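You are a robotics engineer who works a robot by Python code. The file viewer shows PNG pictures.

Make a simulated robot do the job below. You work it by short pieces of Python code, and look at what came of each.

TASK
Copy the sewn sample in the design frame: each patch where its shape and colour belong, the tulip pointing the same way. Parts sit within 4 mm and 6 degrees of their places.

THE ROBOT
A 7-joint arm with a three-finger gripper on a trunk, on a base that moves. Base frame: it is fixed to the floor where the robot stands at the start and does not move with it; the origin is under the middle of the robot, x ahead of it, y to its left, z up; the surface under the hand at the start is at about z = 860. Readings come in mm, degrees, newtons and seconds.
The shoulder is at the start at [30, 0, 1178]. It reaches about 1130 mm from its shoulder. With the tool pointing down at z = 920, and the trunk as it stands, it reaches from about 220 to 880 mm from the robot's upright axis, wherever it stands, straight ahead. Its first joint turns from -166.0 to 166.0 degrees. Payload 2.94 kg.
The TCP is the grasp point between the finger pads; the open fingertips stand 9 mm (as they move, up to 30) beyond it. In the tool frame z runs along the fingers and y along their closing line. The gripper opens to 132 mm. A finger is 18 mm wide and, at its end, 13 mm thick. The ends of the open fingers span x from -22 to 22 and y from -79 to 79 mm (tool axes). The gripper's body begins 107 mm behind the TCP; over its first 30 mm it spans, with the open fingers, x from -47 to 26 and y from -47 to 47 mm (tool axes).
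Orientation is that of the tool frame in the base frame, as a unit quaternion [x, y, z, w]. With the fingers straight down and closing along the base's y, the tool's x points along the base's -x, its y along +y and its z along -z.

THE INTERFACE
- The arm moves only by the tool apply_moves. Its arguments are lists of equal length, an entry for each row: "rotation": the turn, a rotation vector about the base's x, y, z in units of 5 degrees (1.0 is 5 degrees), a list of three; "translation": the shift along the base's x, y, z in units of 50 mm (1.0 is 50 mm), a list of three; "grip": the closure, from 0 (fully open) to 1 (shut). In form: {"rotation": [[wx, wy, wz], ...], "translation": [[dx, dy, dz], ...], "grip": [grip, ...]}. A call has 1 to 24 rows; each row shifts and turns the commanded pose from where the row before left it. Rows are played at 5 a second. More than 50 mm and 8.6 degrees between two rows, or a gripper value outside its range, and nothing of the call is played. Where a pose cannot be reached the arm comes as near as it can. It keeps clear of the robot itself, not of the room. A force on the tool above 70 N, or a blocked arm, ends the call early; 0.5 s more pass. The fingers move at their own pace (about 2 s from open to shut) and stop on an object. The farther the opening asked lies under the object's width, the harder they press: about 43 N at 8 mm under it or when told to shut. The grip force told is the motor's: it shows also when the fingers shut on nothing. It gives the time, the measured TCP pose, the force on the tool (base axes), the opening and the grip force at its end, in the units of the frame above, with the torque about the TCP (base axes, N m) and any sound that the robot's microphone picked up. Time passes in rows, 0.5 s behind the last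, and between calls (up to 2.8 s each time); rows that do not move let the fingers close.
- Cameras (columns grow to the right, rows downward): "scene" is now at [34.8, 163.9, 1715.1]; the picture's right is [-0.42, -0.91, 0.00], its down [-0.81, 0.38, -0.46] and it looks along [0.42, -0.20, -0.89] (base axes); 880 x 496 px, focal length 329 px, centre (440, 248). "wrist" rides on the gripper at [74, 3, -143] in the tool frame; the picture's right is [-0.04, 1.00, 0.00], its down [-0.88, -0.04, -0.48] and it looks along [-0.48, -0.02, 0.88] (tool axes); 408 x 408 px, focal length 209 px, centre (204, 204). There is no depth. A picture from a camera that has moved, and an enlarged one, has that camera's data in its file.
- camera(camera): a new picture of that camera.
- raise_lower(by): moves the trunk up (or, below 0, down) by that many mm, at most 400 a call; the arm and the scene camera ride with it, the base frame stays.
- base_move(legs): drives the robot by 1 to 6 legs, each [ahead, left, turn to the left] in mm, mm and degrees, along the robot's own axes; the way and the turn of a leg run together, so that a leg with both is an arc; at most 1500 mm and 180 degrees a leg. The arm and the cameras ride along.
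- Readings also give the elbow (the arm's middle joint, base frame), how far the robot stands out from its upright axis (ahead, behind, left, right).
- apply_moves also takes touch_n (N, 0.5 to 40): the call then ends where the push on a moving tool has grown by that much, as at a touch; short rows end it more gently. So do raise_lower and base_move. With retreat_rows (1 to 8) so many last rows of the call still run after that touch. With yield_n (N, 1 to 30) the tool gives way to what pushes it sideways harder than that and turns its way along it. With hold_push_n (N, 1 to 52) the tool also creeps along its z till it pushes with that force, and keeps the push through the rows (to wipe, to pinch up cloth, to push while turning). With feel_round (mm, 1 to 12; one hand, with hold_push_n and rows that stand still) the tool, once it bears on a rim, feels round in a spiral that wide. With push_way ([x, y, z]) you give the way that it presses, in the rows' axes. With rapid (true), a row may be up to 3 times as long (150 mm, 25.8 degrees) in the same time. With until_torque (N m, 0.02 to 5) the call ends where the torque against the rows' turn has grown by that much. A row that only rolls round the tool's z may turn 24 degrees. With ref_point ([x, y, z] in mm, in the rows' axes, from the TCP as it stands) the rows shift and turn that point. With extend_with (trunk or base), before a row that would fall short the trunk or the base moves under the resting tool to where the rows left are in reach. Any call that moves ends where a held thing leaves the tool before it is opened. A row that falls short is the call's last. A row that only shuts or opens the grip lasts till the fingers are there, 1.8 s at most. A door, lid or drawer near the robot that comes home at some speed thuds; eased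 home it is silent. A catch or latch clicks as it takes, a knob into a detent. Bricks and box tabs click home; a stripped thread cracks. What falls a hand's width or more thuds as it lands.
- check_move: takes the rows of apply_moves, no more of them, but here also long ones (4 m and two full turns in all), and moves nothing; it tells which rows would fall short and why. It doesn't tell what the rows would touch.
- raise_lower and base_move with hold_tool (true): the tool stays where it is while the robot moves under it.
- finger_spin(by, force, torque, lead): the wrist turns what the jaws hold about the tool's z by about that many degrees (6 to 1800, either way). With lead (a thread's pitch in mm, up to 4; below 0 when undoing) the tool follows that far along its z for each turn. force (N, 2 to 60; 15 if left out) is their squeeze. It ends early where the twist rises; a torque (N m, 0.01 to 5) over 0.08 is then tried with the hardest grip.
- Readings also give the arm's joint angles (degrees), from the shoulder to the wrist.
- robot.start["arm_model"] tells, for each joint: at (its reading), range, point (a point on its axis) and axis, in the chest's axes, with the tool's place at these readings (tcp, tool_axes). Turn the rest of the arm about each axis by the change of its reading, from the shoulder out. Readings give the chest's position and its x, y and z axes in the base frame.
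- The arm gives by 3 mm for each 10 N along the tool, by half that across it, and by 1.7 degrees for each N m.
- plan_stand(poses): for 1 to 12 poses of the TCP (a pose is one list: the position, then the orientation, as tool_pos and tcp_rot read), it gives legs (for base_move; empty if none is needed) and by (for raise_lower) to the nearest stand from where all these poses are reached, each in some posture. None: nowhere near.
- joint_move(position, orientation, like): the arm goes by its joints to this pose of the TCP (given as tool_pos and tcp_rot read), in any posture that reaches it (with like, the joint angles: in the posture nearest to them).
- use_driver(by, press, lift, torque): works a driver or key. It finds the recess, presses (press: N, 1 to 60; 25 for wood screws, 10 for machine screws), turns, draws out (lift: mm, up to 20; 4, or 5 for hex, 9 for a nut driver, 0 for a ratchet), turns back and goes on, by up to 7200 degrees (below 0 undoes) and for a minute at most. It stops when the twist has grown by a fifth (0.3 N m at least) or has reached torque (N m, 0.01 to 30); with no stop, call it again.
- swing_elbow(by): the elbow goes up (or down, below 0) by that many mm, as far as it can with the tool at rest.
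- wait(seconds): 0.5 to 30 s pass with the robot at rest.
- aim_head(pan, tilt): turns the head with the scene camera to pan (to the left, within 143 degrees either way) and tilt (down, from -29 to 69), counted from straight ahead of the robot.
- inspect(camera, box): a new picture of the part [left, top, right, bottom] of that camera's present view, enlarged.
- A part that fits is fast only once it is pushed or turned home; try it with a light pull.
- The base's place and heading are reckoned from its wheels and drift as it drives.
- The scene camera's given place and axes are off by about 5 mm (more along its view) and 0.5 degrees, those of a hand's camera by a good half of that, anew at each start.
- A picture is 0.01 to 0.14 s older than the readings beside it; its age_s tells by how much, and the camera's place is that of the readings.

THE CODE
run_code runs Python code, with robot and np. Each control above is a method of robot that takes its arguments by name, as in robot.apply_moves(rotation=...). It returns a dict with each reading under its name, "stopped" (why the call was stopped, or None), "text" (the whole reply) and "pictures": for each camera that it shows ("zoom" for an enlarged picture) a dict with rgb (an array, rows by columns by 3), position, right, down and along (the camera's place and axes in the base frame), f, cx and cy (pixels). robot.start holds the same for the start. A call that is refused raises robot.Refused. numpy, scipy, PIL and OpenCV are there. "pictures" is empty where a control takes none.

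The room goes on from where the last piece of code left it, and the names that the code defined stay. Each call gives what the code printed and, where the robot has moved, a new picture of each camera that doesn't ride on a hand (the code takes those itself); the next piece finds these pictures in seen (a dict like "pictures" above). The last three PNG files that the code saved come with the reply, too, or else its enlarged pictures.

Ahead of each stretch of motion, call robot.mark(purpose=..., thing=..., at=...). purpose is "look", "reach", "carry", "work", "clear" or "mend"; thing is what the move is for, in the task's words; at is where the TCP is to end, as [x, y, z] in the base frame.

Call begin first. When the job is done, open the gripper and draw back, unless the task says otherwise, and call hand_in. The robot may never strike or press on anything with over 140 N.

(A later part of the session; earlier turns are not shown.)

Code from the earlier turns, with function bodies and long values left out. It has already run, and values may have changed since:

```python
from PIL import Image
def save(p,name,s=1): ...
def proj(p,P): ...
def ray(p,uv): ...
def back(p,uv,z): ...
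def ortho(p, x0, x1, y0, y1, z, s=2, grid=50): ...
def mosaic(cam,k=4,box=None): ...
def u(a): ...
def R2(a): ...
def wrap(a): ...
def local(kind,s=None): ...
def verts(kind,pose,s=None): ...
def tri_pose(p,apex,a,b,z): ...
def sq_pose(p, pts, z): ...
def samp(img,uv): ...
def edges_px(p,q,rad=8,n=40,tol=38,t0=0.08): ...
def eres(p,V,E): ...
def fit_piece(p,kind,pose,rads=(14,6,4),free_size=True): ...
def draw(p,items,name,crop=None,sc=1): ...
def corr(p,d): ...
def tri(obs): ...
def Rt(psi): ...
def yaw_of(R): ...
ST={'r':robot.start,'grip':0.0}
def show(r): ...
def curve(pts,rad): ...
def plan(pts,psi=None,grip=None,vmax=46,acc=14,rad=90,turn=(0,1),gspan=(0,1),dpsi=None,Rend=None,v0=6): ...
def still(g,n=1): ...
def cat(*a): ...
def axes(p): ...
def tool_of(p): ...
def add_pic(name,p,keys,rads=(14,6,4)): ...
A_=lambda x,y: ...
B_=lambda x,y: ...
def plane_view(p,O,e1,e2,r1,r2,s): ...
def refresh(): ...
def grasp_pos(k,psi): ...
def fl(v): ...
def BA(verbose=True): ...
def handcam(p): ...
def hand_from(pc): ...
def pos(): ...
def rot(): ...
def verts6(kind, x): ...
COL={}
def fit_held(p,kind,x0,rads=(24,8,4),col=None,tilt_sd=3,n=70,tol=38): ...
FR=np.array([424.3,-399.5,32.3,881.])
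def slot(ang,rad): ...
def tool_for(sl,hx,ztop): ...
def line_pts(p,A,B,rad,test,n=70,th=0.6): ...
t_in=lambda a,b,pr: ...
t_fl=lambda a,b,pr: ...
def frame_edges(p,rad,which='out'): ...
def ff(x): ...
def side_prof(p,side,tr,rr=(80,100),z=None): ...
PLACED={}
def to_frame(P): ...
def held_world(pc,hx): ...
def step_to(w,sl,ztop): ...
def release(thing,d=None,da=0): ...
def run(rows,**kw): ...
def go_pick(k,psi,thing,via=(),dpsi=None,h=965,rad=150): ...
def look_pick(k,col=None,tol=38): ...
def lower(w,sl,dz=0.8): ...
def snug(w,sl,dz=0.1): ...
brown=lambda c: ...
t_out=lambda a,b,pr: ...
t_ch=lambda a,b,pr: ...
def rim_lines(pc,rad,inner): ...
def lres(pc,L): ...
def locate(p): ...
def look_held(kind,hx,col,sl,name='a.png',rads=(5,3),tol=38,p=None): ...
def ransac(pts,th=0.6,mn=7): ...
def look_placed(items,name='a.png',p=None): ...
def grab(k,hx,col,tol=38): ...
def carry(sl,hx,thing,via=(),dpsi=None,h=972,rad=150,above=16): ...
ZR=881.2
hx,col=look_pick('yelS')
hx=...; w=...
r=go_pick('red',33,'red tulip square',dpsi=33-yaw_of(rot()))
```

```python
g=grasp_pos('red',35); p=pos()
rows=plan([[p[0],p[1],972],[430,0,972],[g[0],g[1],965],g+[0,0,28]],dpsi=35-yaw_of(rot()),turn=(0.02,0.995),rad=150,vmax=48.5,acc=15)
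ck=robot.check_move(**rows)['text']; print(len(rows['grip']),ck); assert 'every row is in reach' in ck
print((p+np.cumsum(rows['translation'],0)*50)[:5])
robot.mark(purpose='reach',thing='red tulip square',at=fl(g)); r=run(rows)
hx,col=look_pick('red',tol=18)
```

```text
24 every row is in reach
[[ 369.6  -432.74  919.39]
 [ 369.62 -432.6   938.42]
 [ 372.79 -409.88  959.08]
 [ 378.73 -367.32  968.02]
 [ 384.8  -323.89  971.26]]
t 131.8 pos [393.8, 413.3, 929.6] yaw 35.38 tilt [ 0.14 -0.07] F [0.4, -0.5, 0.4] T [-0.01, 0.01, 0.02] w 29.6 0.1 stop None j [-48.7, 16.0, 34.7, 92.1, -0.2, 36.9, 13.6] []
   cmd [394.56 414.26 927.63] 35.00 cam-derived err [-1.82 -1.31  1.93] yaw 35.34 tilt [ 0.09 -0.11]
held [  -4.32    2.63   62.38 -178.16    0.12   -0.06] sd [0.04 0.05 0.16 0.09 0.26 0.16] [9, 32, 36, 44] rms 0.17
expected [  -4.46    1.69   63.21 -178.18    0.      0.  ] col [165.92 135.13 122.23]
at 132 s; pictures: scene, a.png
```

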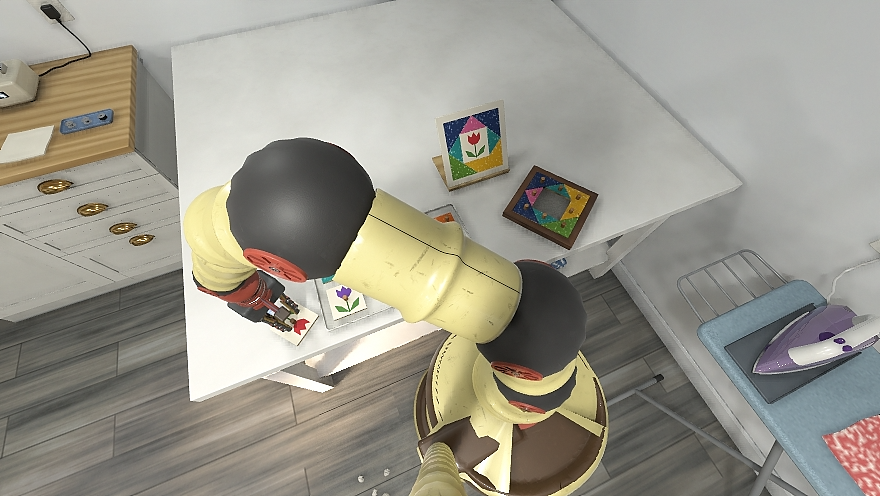

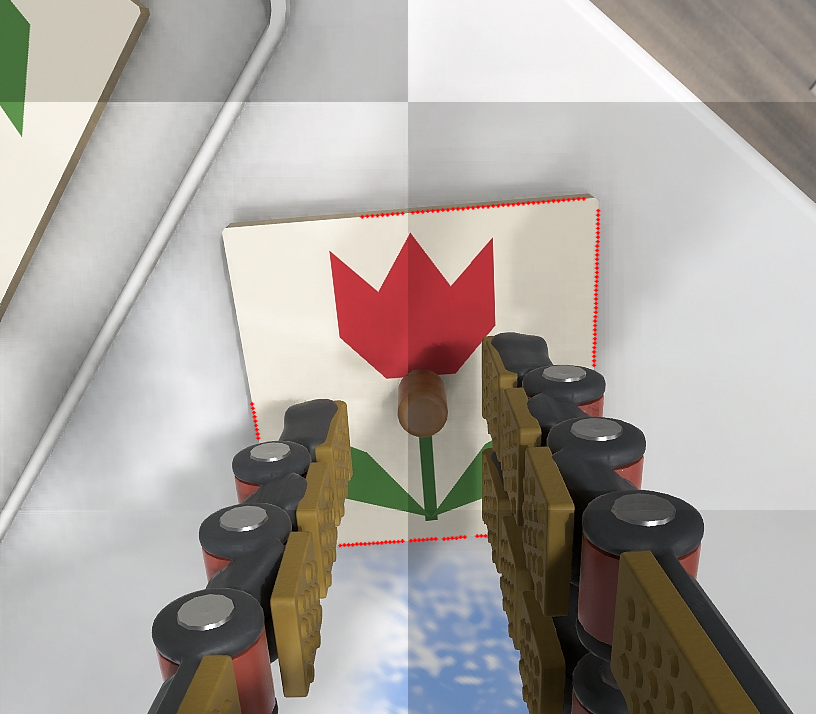

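```python
col=np.array([205.,200,185]); COL['cream']=col
hx,E=fit_held(ST['p'],'Q',hx,rads=(5,4),col=col,tilt_sd=0.3,tol=18)
hx=grab('red',hx,col,tol=18)
```

```text
held [  -4.31    2.61   62.3  -178.13    0.22   -0.  ] sd [0.03 0.04 0.08 0.05 0.24 0.08] [47, 32, 36, 69] rms 0.16
d [  0.85   1.61 -28.22]
t 133.0 pos [396.5, 414.4, 900.6] yaw 35.38 tilt [ 0.07 -0.22] F [0.4, 0.0, 0.1] T [0.01, 0.0, 0.01] w 29.6 0.2 stop None j [-48.7, 18.6, 35.8, 90.9, -0.3, 34.4, 13.6] []
   cmd [395.41 415.87 899.41] 35.00 cam-derived err [-1.31 -0.45  0.97] yaw 35.33 tilt [-0.01 -0.08]
held [  -1.58    2.2    33.78 -178.13    0.21   -0.06] sd [0.02 0.04 0.06 0.05 0.25 0.07] [40, 27, 39, 69] rms 0.15
t 134.0 pos [397.0, 414.5, 900.7] yaw 35.28 tilt [-0.04 -0.25] F [0.2, -1.3, 0.6] T [0.04, 0.03, -0.03] w 10.3 19.1 stop None j [-48.6, 18.7, 35.7, 90.8, -0.3, 34.6, 13.6] []
   cmd [395.41 415.87 899.41] 35.00 cam-derived err [-0.93 -0.95  1.97] yaw 35.35 tilt [-0.01 -0.36]
held [  -2.46    1.5    33.95 -176.81    0.18   -0.06] sd [0.02 0.05 0.06 0.04 0.28 0.08] [68, 12, 59, 69] rms 0.15
at 134 s; pictures: scene, b.png
```

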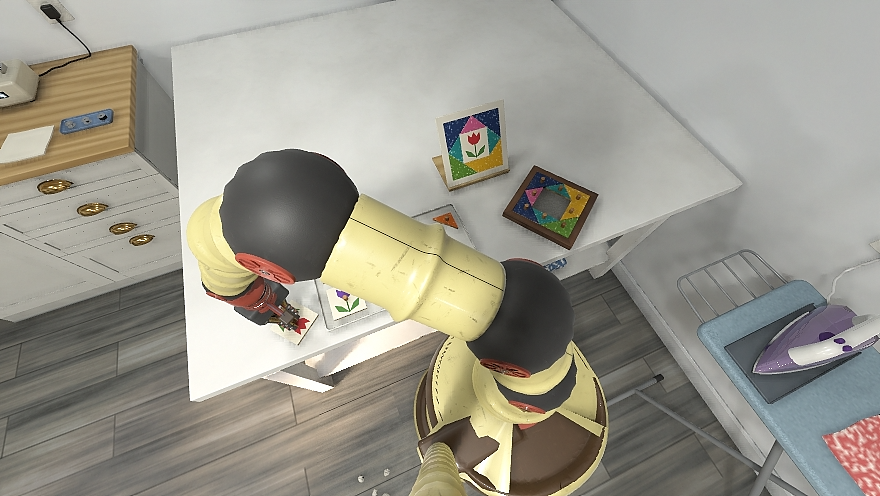

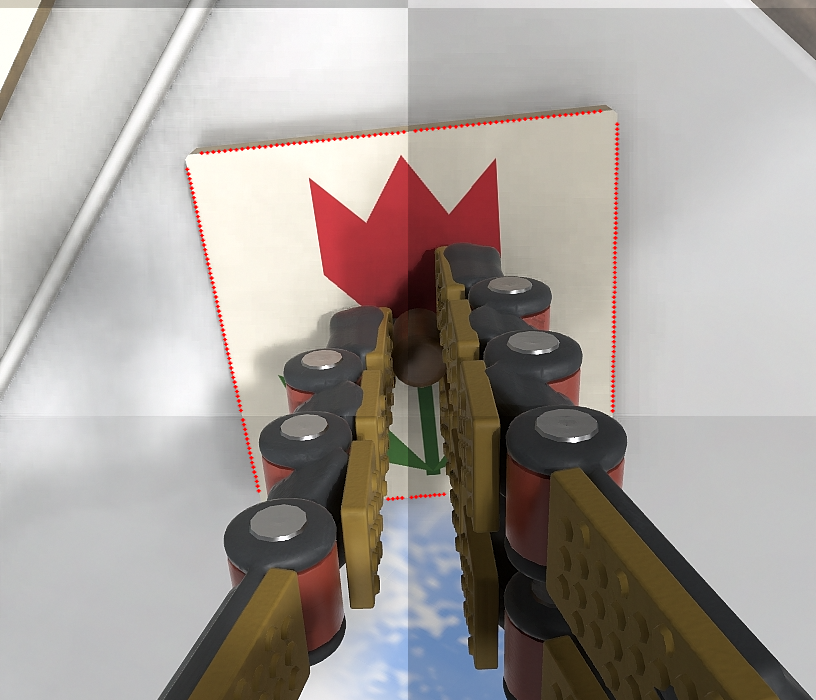

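```python
sl=slot(0,0.0); t,psi=tool_for(sl,hx,ZR+22); t=t+[-2,-1.5,-1.3]; p=pos(); dp=-185+wrap(psi-yaw_of(rot())+185)
rows=plan([[p[0],p[1],975],[440,0,985],[t[0],t[1],992],t],dpsi=dp,turn=(0,1),rad=130,vmax=48.5,acc=15)
print(len(rows['grip']),dp)
X=p+np.cumsum(rows['translation'],0)*50; Y=yaw_of(rot())+np.cumsum(np.array(rows['rotation'])[:,2])*5
print(np.c_[X,Y][[0,1,2,3,4,-5,-4,-3,-2,-1]])
ck=robot.check_move(**rows)['text']; print(ck); assert 'every row is in reach' in ck
assert X[2,2]>940 and X[-2,2]>940 and X[-3,2]>955
robot.mark(purpose='carry',thing='red tulip square',at=fl(t-[0,0,22])); r=run(rows)
hx,w=look_held('Q',hx,col,sl,rads=(12,4))
```

```text
24 -185.7591348961293
[[ 395.41  415.87  904.81   31.68]
 [ 395.41  415.87  923.71   25.05]
 [ 396.62  404.64  952.61   16.76]
 [ 400.84  365.22  969.86    8.46]
 [ 405.44  322.32  976.22    0.17]
 [ 426.34 -330.56  987.84 -124.22]
 [ 424.58 -373.24  979.44 -132.51]
 [ 423.56 -397.84  960.01 -140.81]
 [ 423.51 -399.13  941.25 -147.44]
 [ 423.51 -399.13  935.85 -150.76]]
every row is in reach
t 139.8 pos [423.4, -399.9, 936.6] yaw -150.45 tilt [-0.2  0.3] F [-0.8, -0.3, 0.5] T [-0.01, 0.01, 0.0] w 10.3 18.6 stop None j [45.6, 17.1, 33.7, 90.3, 0.2, 39.1, 104.6] []
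   cmd [ 423.51 -399.13  935.85] -150.76 cam-derived err [ 2.19  0.3  -0.36] yaw -150.31 tilt [-0.14  0.34]
locate [-0.87 -0.95 -1.5  -0.07 -0.07  0.14] sd [0.2  0.1  0.03] out0:87(0.0) cht0:68(-0.0) out1:34(0.0) chb1:5(-0.6) out2:83(0.0) cht2:67(-0.0) out3:88(-0.0) cht3:68(-0.0)
held [  -2.39    1.51   33.82 -176.73    0.18   -0.09] sd [0.02 0.06 0.06 0.04 0.32 0.08] [69, 12, 59, 69] rms 0.12
hx [  -2.38    1.54   33.83 -176.74    0.03   -0.09] rms 0.12 hand-cmd [3.02 1.85 0.68] 0.34
piece [ 425.07 -399.58  902.7    32.84] err to slot (frame axes) [ 1.13 -0.05] 0.41 corner z [902.97 903.09 902.43 902.31]
at 140 s; pictures: scene, a.png
```

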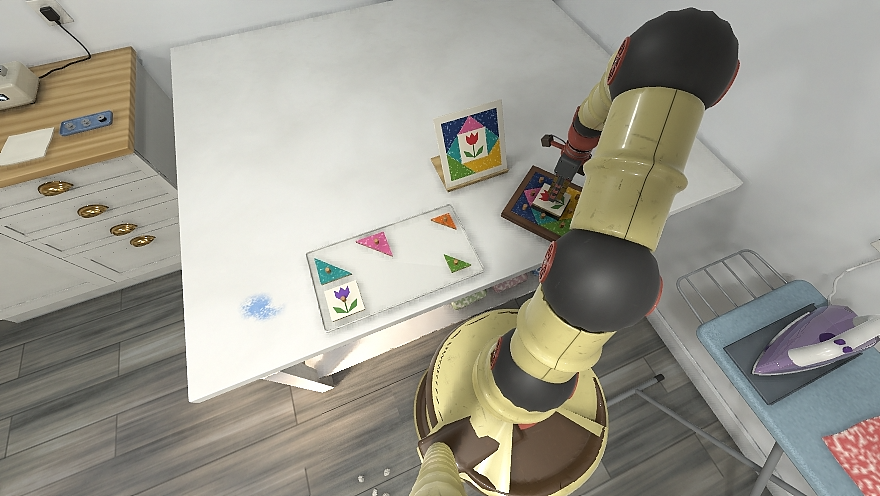

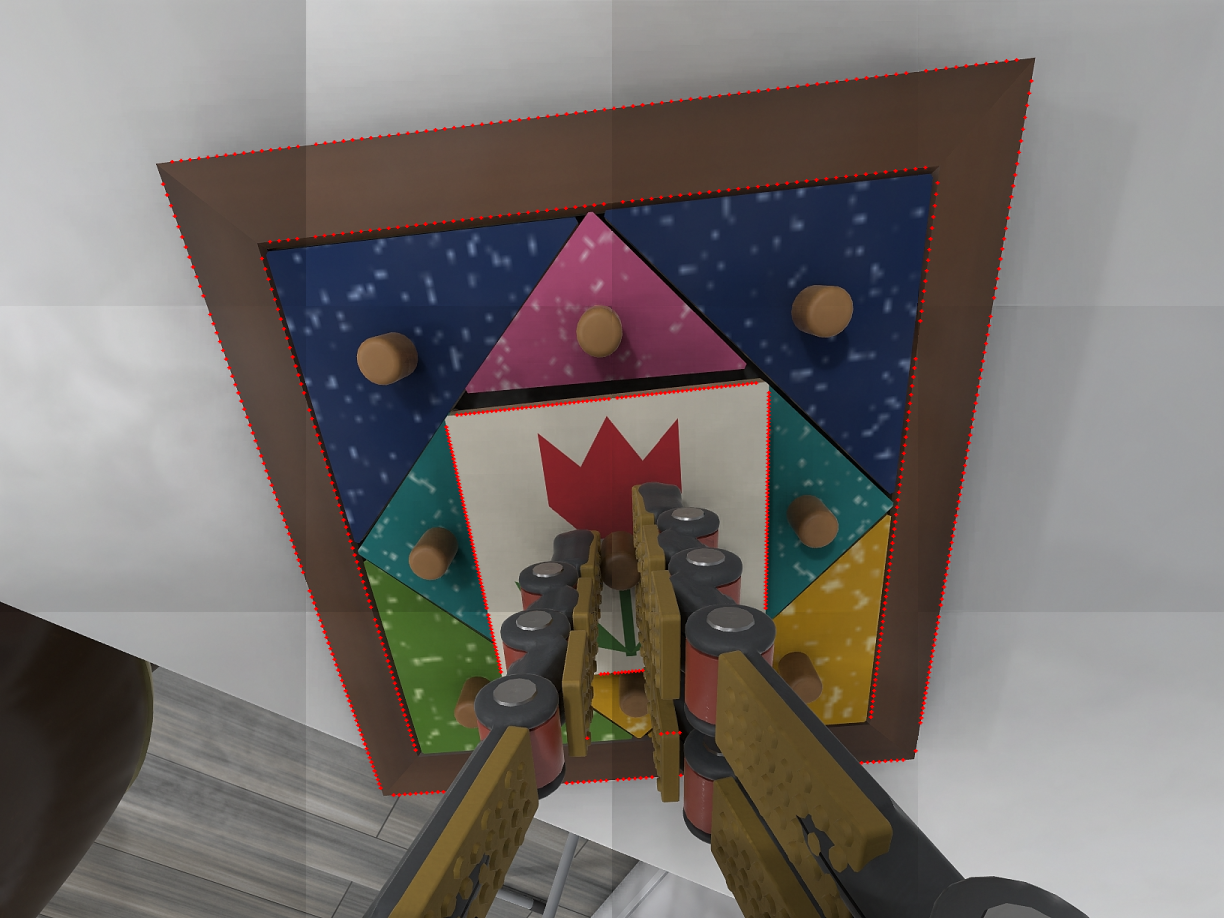

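```python
r=lower(w,slot(0,0.4),9.5)
hx,w=look_held('Q',hx,col,sl,'b.png')
assert not r['stopped'] and np.abs(to_frame(w)).max()<2.5
d,da=step_to(w,sl,ZR-0.2); print(d,da)
if np.abs(to_frame(w)).max()<0.7: d[:2]=0
r=run(plan([pos()+[d[0],d[1],-1.5],pos()+d],dpsi=da if abs(da)>0.4 else 0,vmax=2.5,acc=0.7,v0=1.2,turn=(0,0.3),rad=1),touch_n=4)
hx,w=look_held('Q',hx,col,sl)
```

```text
lower [ -0.64  -0.35 -12.  ] -0.4086370459712896
t 141.3 pos [422.5, -399.9, 926.2] yaw -150.93 tilt [0.19 0.17] F [-0.6, -0.5, -0.5] T [0.01, 0.03, -0.04] w 10.3 18.3 stop None j [45.8, 17.7, 34.4, 90.3, 0.5, 37.4, 104.6] []
   cmd [ 422.87 -399.49  923.85] -151.17 cam-derived err [ 1.3  -0.39  1.46] yaw -150.81 tilt [0.25 0.26]
locate [-1.72 -2.29 -0.81 -0.08 -0.    0.15] sd [0.18 0.09 0.03] out0:87(-0.0) cht0:68(0.0) out1:37(-0.0) out2:90(0.0) cht2:64(-0.0) out3:89(-0.0) cht3:68(0.0)
held [  -2.4     1.53   33.83 -176.75    0.13   -0.07] sd [0.02 0.06 0.06 0.04 0.32 0.08] [69, 13, 59, 69] rms 0.12
hx [  -2.39    1.55   33.84 -176.75    0.02   -0.07] rms 0.13 hand-cmd [2.59 2.1  1.29] 0.28
piece [ 424.22 -399.76  891.29   32.35] err to slot (frame axes) [0.31 0.26] -0.08 corner z [891.51 891.2  891.06 891.37]
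[ -0.13  -0.39 -10.29] 0.07841262195987042
t 142.8 pos [421.8, -401.1, 916.5] yaw -150.93 tilt [0.19 0.17] F [-0.4, 0.5, -1.6] T [-0.02, 0.0, -0.03] w 10.3 18.4 stop None j [45.8, 18.5, 34.8, 90.0, 0.6, 36.6, 104.6] []
   cmd [ 422.87 -399.49  913.57] -151.17 cam-derived err [ 0.57 -0.73  2.16] yaw -150.84 tilt [0.17 0.23]
locate [-1.12 -2.69 -1.06 -0.01 -0.01  0.1 ] sd [0.16 0.08 0.02] out0:87(0.0) cht0:68(-0.0) out1:38(0.0) out2:90(0.0) cht2:65(-0.0) out3:89(-0.0) cht3:69(0.0)
held [  -2.39    1.51   33.77 -176.73    0.2    -0.04] sd [0.02 0.06 0.06 0.04 0.32 0.08] [69, 12, 59, 69] rms 0.12
hx [  -2.39    1.54   33.78 -176.75    0.04   -0.04] rms 0.12 hand-cmd [2.69 1.55 1.91] 0.28
piece [ 424.3  -400.28  881.69   32.36] err to slot (frame axes) [ 0.1  -0.23] -0.07 corner z [881.95 881.62 881.42 881.76]
at 143 s; pictures: scene, b.png, a.png
```

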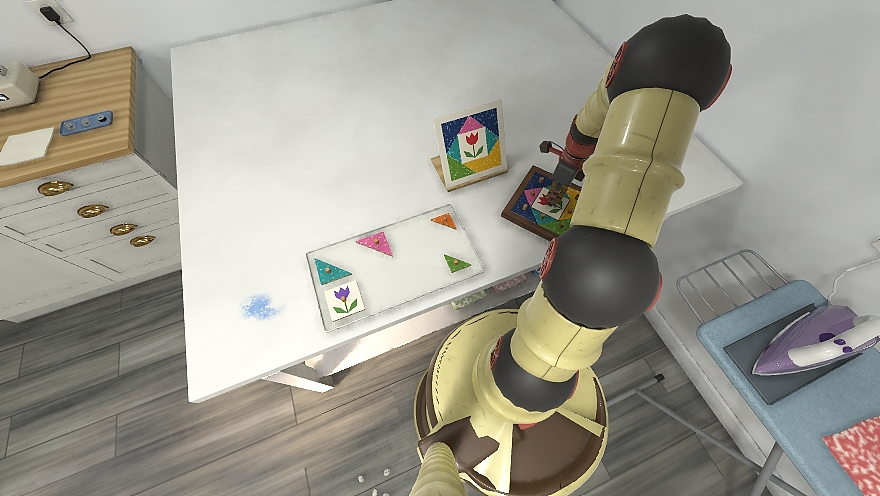

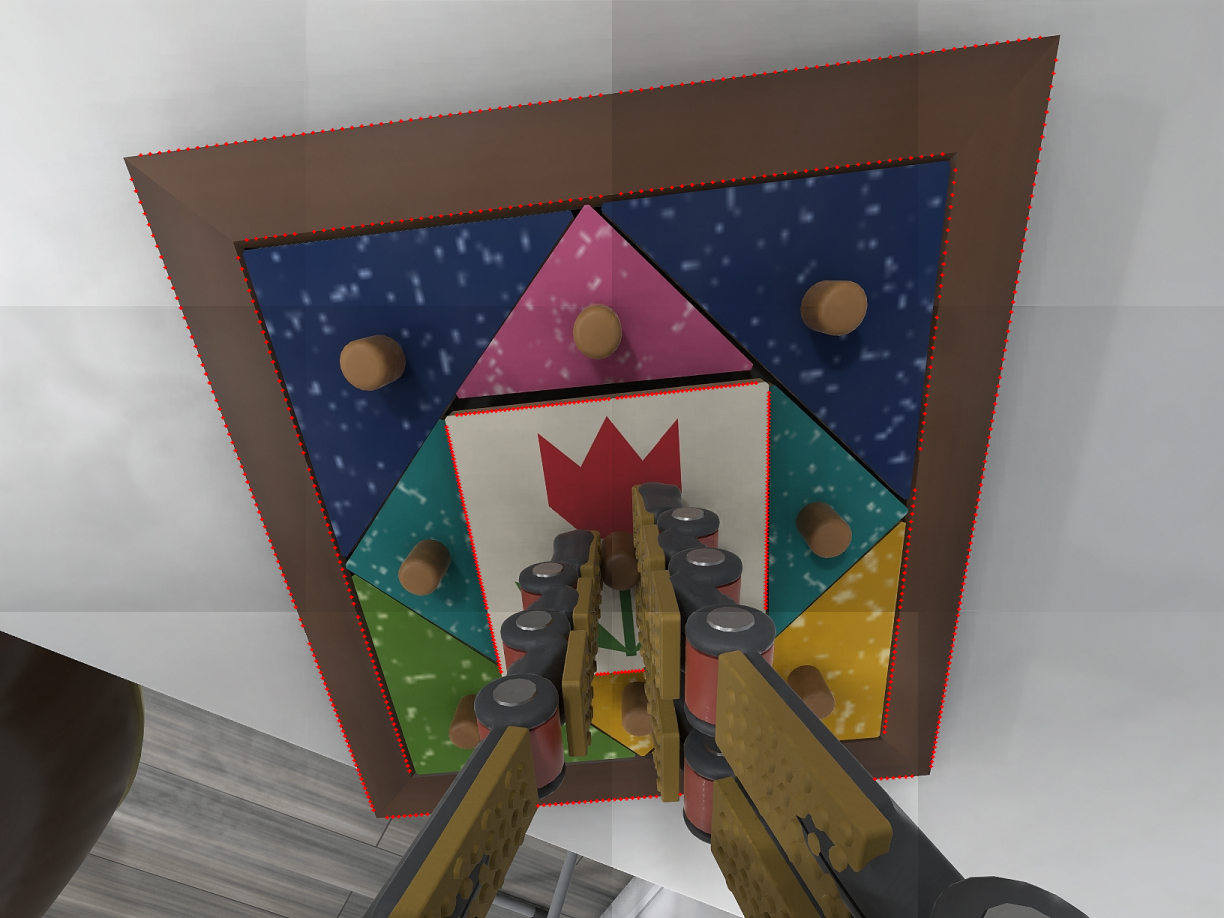

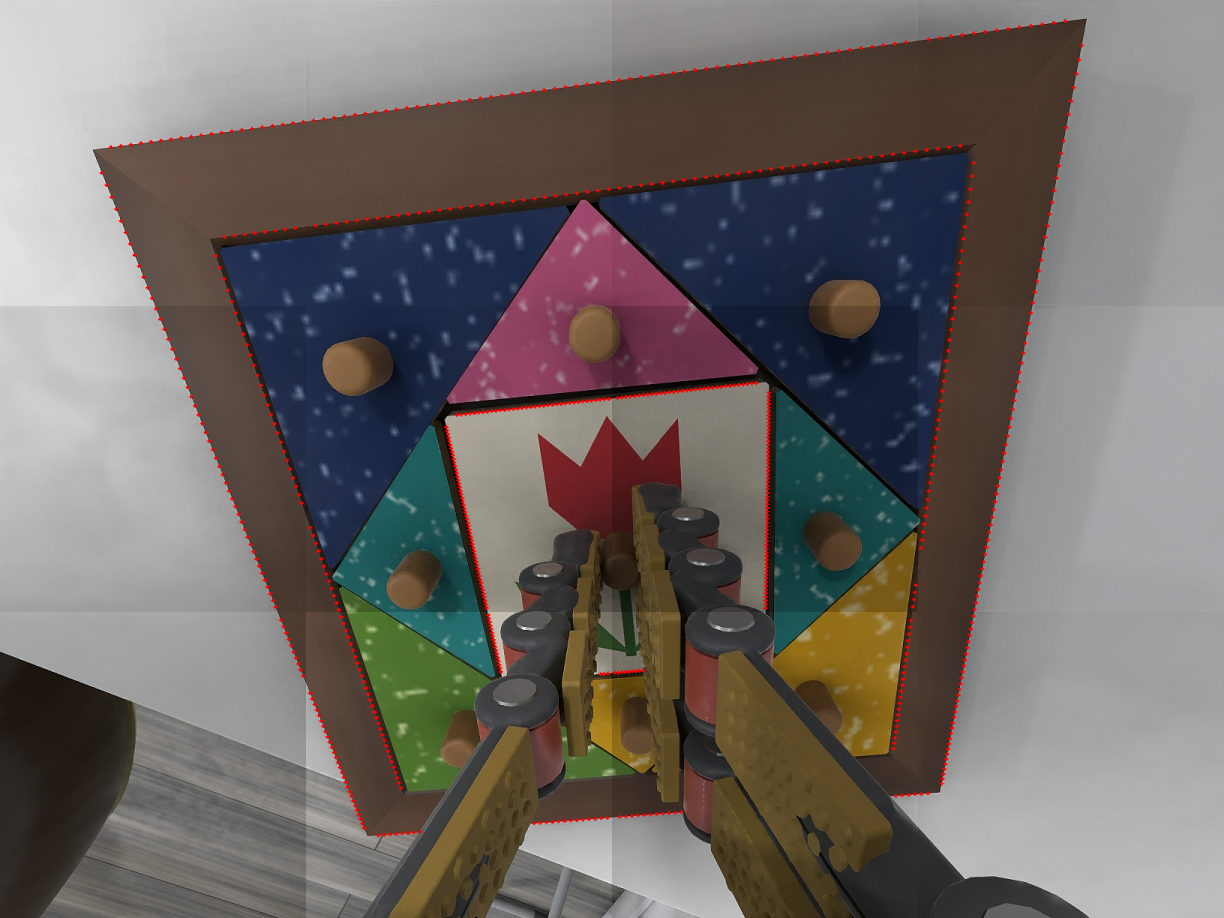

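```python
release('red tulip square')
top=pos()+[0,0,170]
robot.mark(purpose='clear',thing='design frame',at=fl(top))
r=run(plan([top],grip=0.0,gspan=(0.3,1.0),vmax=30,acc=9,v0=5))
NOM={'navy1':(-45,84.85),'navy2':(45,84.85),'grnL':(135,84.85),'yelL':(-135,84.85),'pinkS':(0,60),'teal1':(90,60),'teal2':(-90,60),'yelS':(180,60),'red':(0,0)}
PLACED['red']=('Q',COL['cream'],slot(0,0),np.r_[slot(0,0),ZR])
for k,v in NOM.items(): PLACED[k]=(PLACED[k][0],PLACED[k][1],slot(*v),PLACED[k][3])
look_placed(list(NOM),'b.png')
Image.fromarray(plane_view(ST['pc'],np.r_[FR[:2],ZR],np.r_[u(FR[2]-90),0],np.r_[u(FR[2]+180),0],(-120,120),(-120,120),3)).save('c.png')
draw(ST['p'],[],'c.png',[408,204,1224,900],1.3)
save(robot.inspect(camera='scene',box=[290,90,620,340])['pictures']['zoom'],'a.png',1.5)
```

```text
t 143.8 pos [422.4, -399.5, 916.2] yaw -150.93 tilt [0.05 0.25] F [-0.2, 0.0, 0.0] T [0.0, -0.02, 0.0] w 29.5 0.0 stop None j [45.8, 18.6, 34.7, 89.9, 0.6, 36.7, 104.6] []
   cmd [ 422.87 -399.49  913.57] -151.17 cam-derived err [ 1.58 -0.31  2.27] yaw -150.83 tilt [0.13 0.28]
t 145.9 pos [423.5, -399.7, 1088.6] yaw -150.82 tilt [ 0.03 -0.11] F [0.0, 1.0, -0.3] T [0.01, 0.0, 0.01] w 131.7 0.0 stop None j [45.6, 8.4, 26.4, 90.3, 0.1, 54.5, 105.2] []
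   cmd [ 422.87 -399.49 1083.57] -151.17 cam-derived err [ 2.44 -1.14  2.14] yaw -150.78 tilt [ 0.06 -0.07]
locate [-1.3  -1.61 -2.31  0.04  0.02  0.16] sd [0.5  0.4  0.11] out0:88(-0.0) cht0:35(-0.1) chb0:30(4.2) out1:76(-0.0) out2:90(0.0) cht2:18(0.0) out3:89(0.0) cht3:69(-0.0)
navy1 err [ 1.11 -1.09] -0.02 z 881.23 [49, 51, 51] rms 0.19
navy2 err [0.38 1.  ] -0.13 z 881.26 [47, 43, 54] rms 0.31
grnL err [-1.04  0.27] -0.03 z 881.21 [51, 46, 52] rms 0.14
yelL err [-1.01 -0.93] -0.00 z 881.20 [49, 38, 46] rms 0.17
pinkS err [1.92 0.15] -0.62 z 881.22 [48, 49, 49] rms 0.13
teal1 err [0.01 1.83] 0.75 z 881.19 [47, 51, 47] rms 0.15
teal2 err [-0.31 -2.01] 0.52 z 881.22 [50, 50, 44] rms 0.21
yelS err [-1.66 -0.29] -1.00 z 881.19 [38, 47, 51] rms 0.19
red err [ 0.84 -0.32] 0.02 z 881.24 [60, 59, 60, 58] rms 0.16
at 146 s; pictures: scene, b.png, c.png, a.png
```

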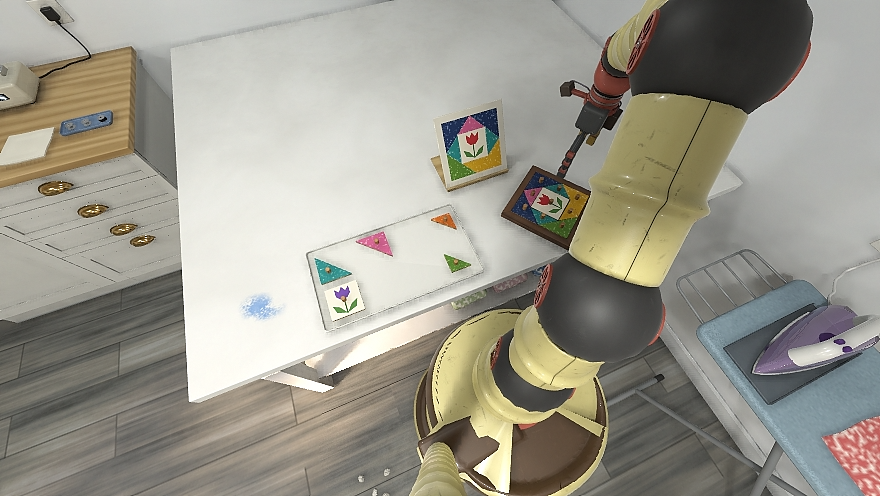

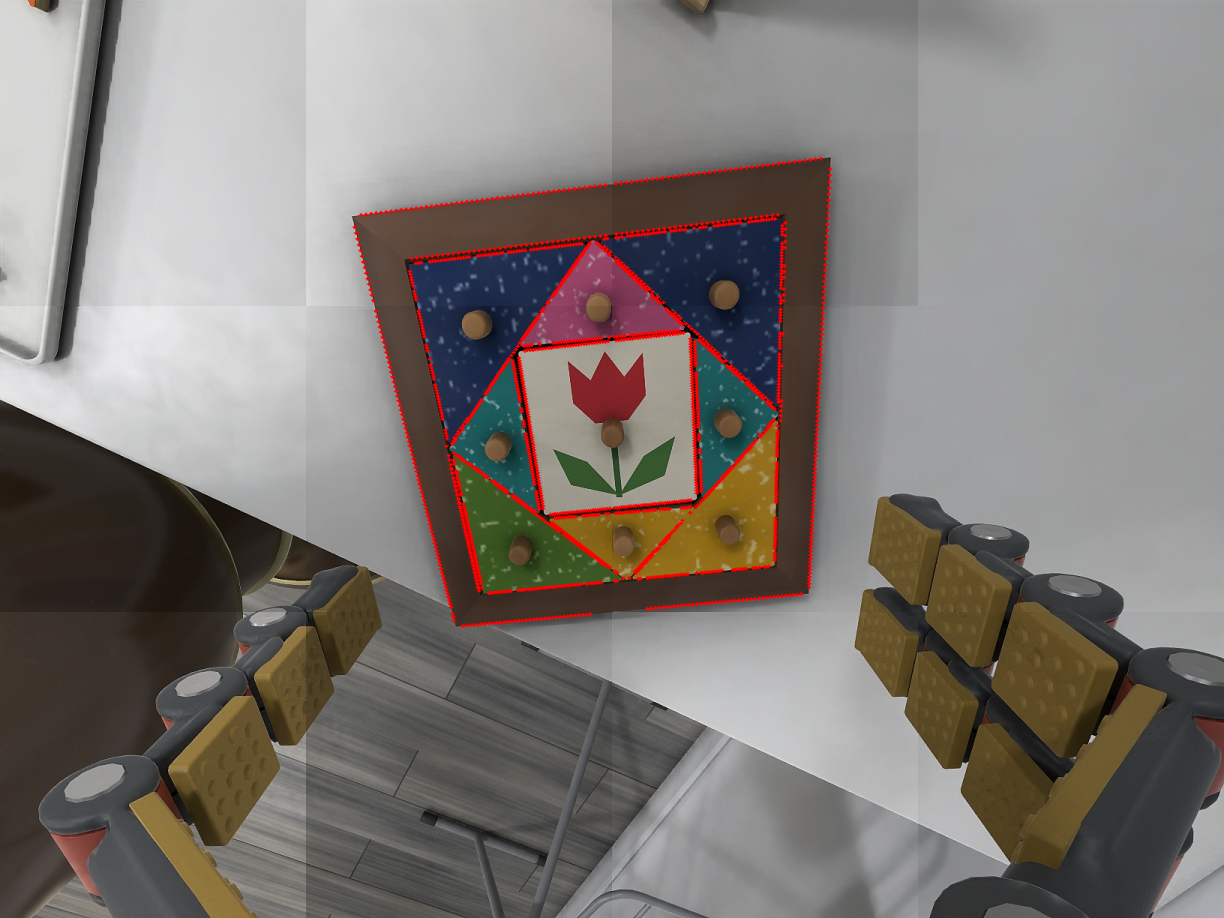

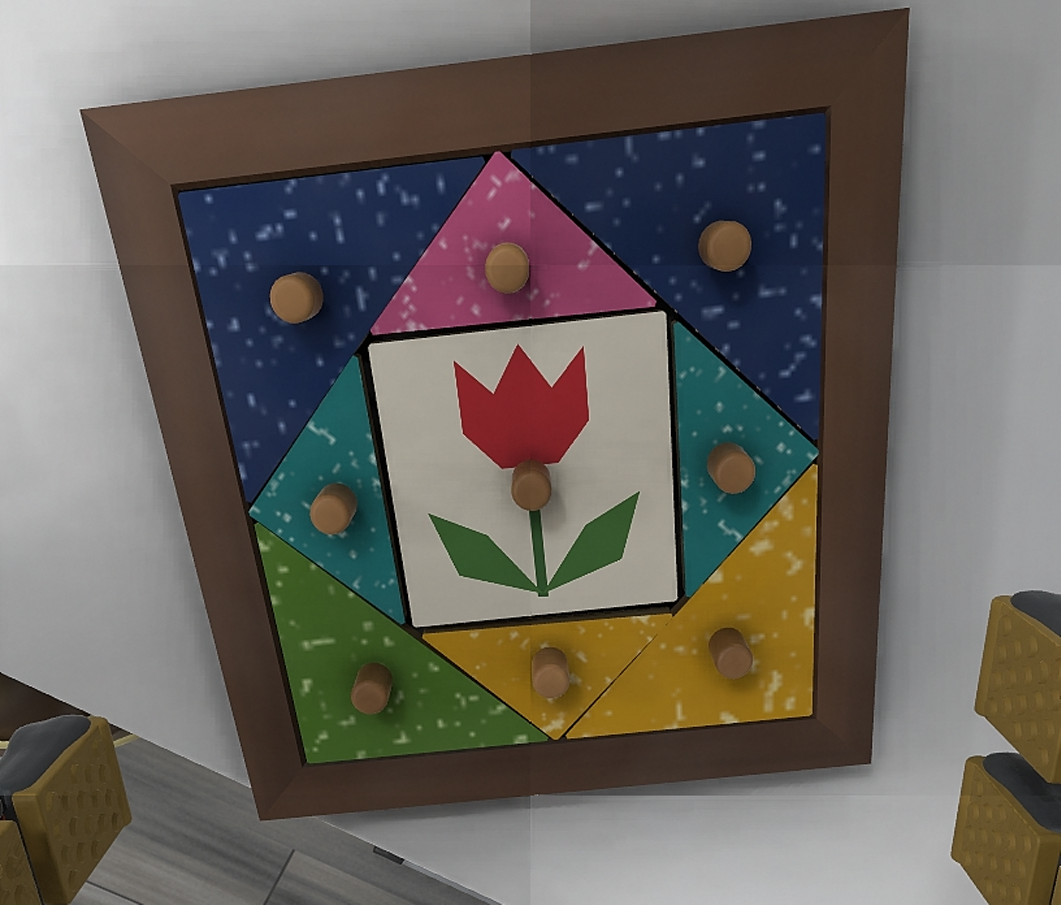

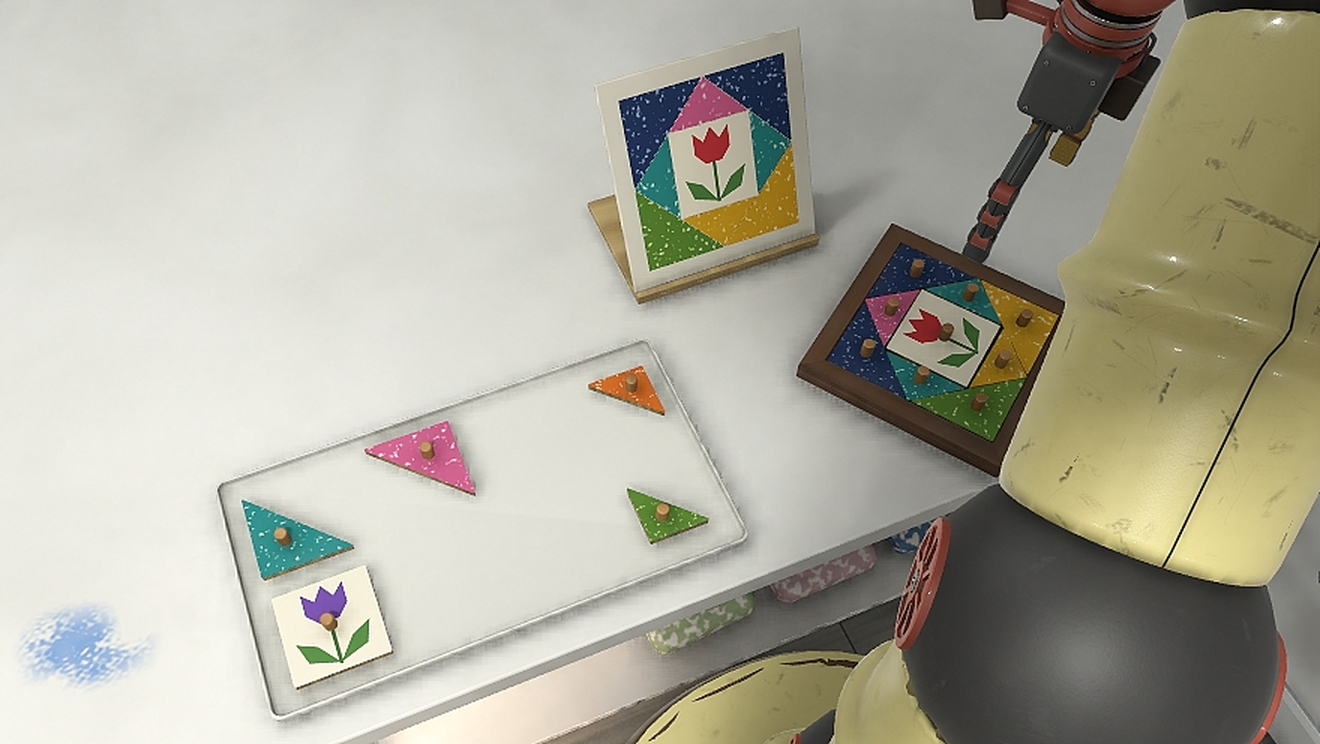

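Request:
hand_in()

```text
Handed in.
```

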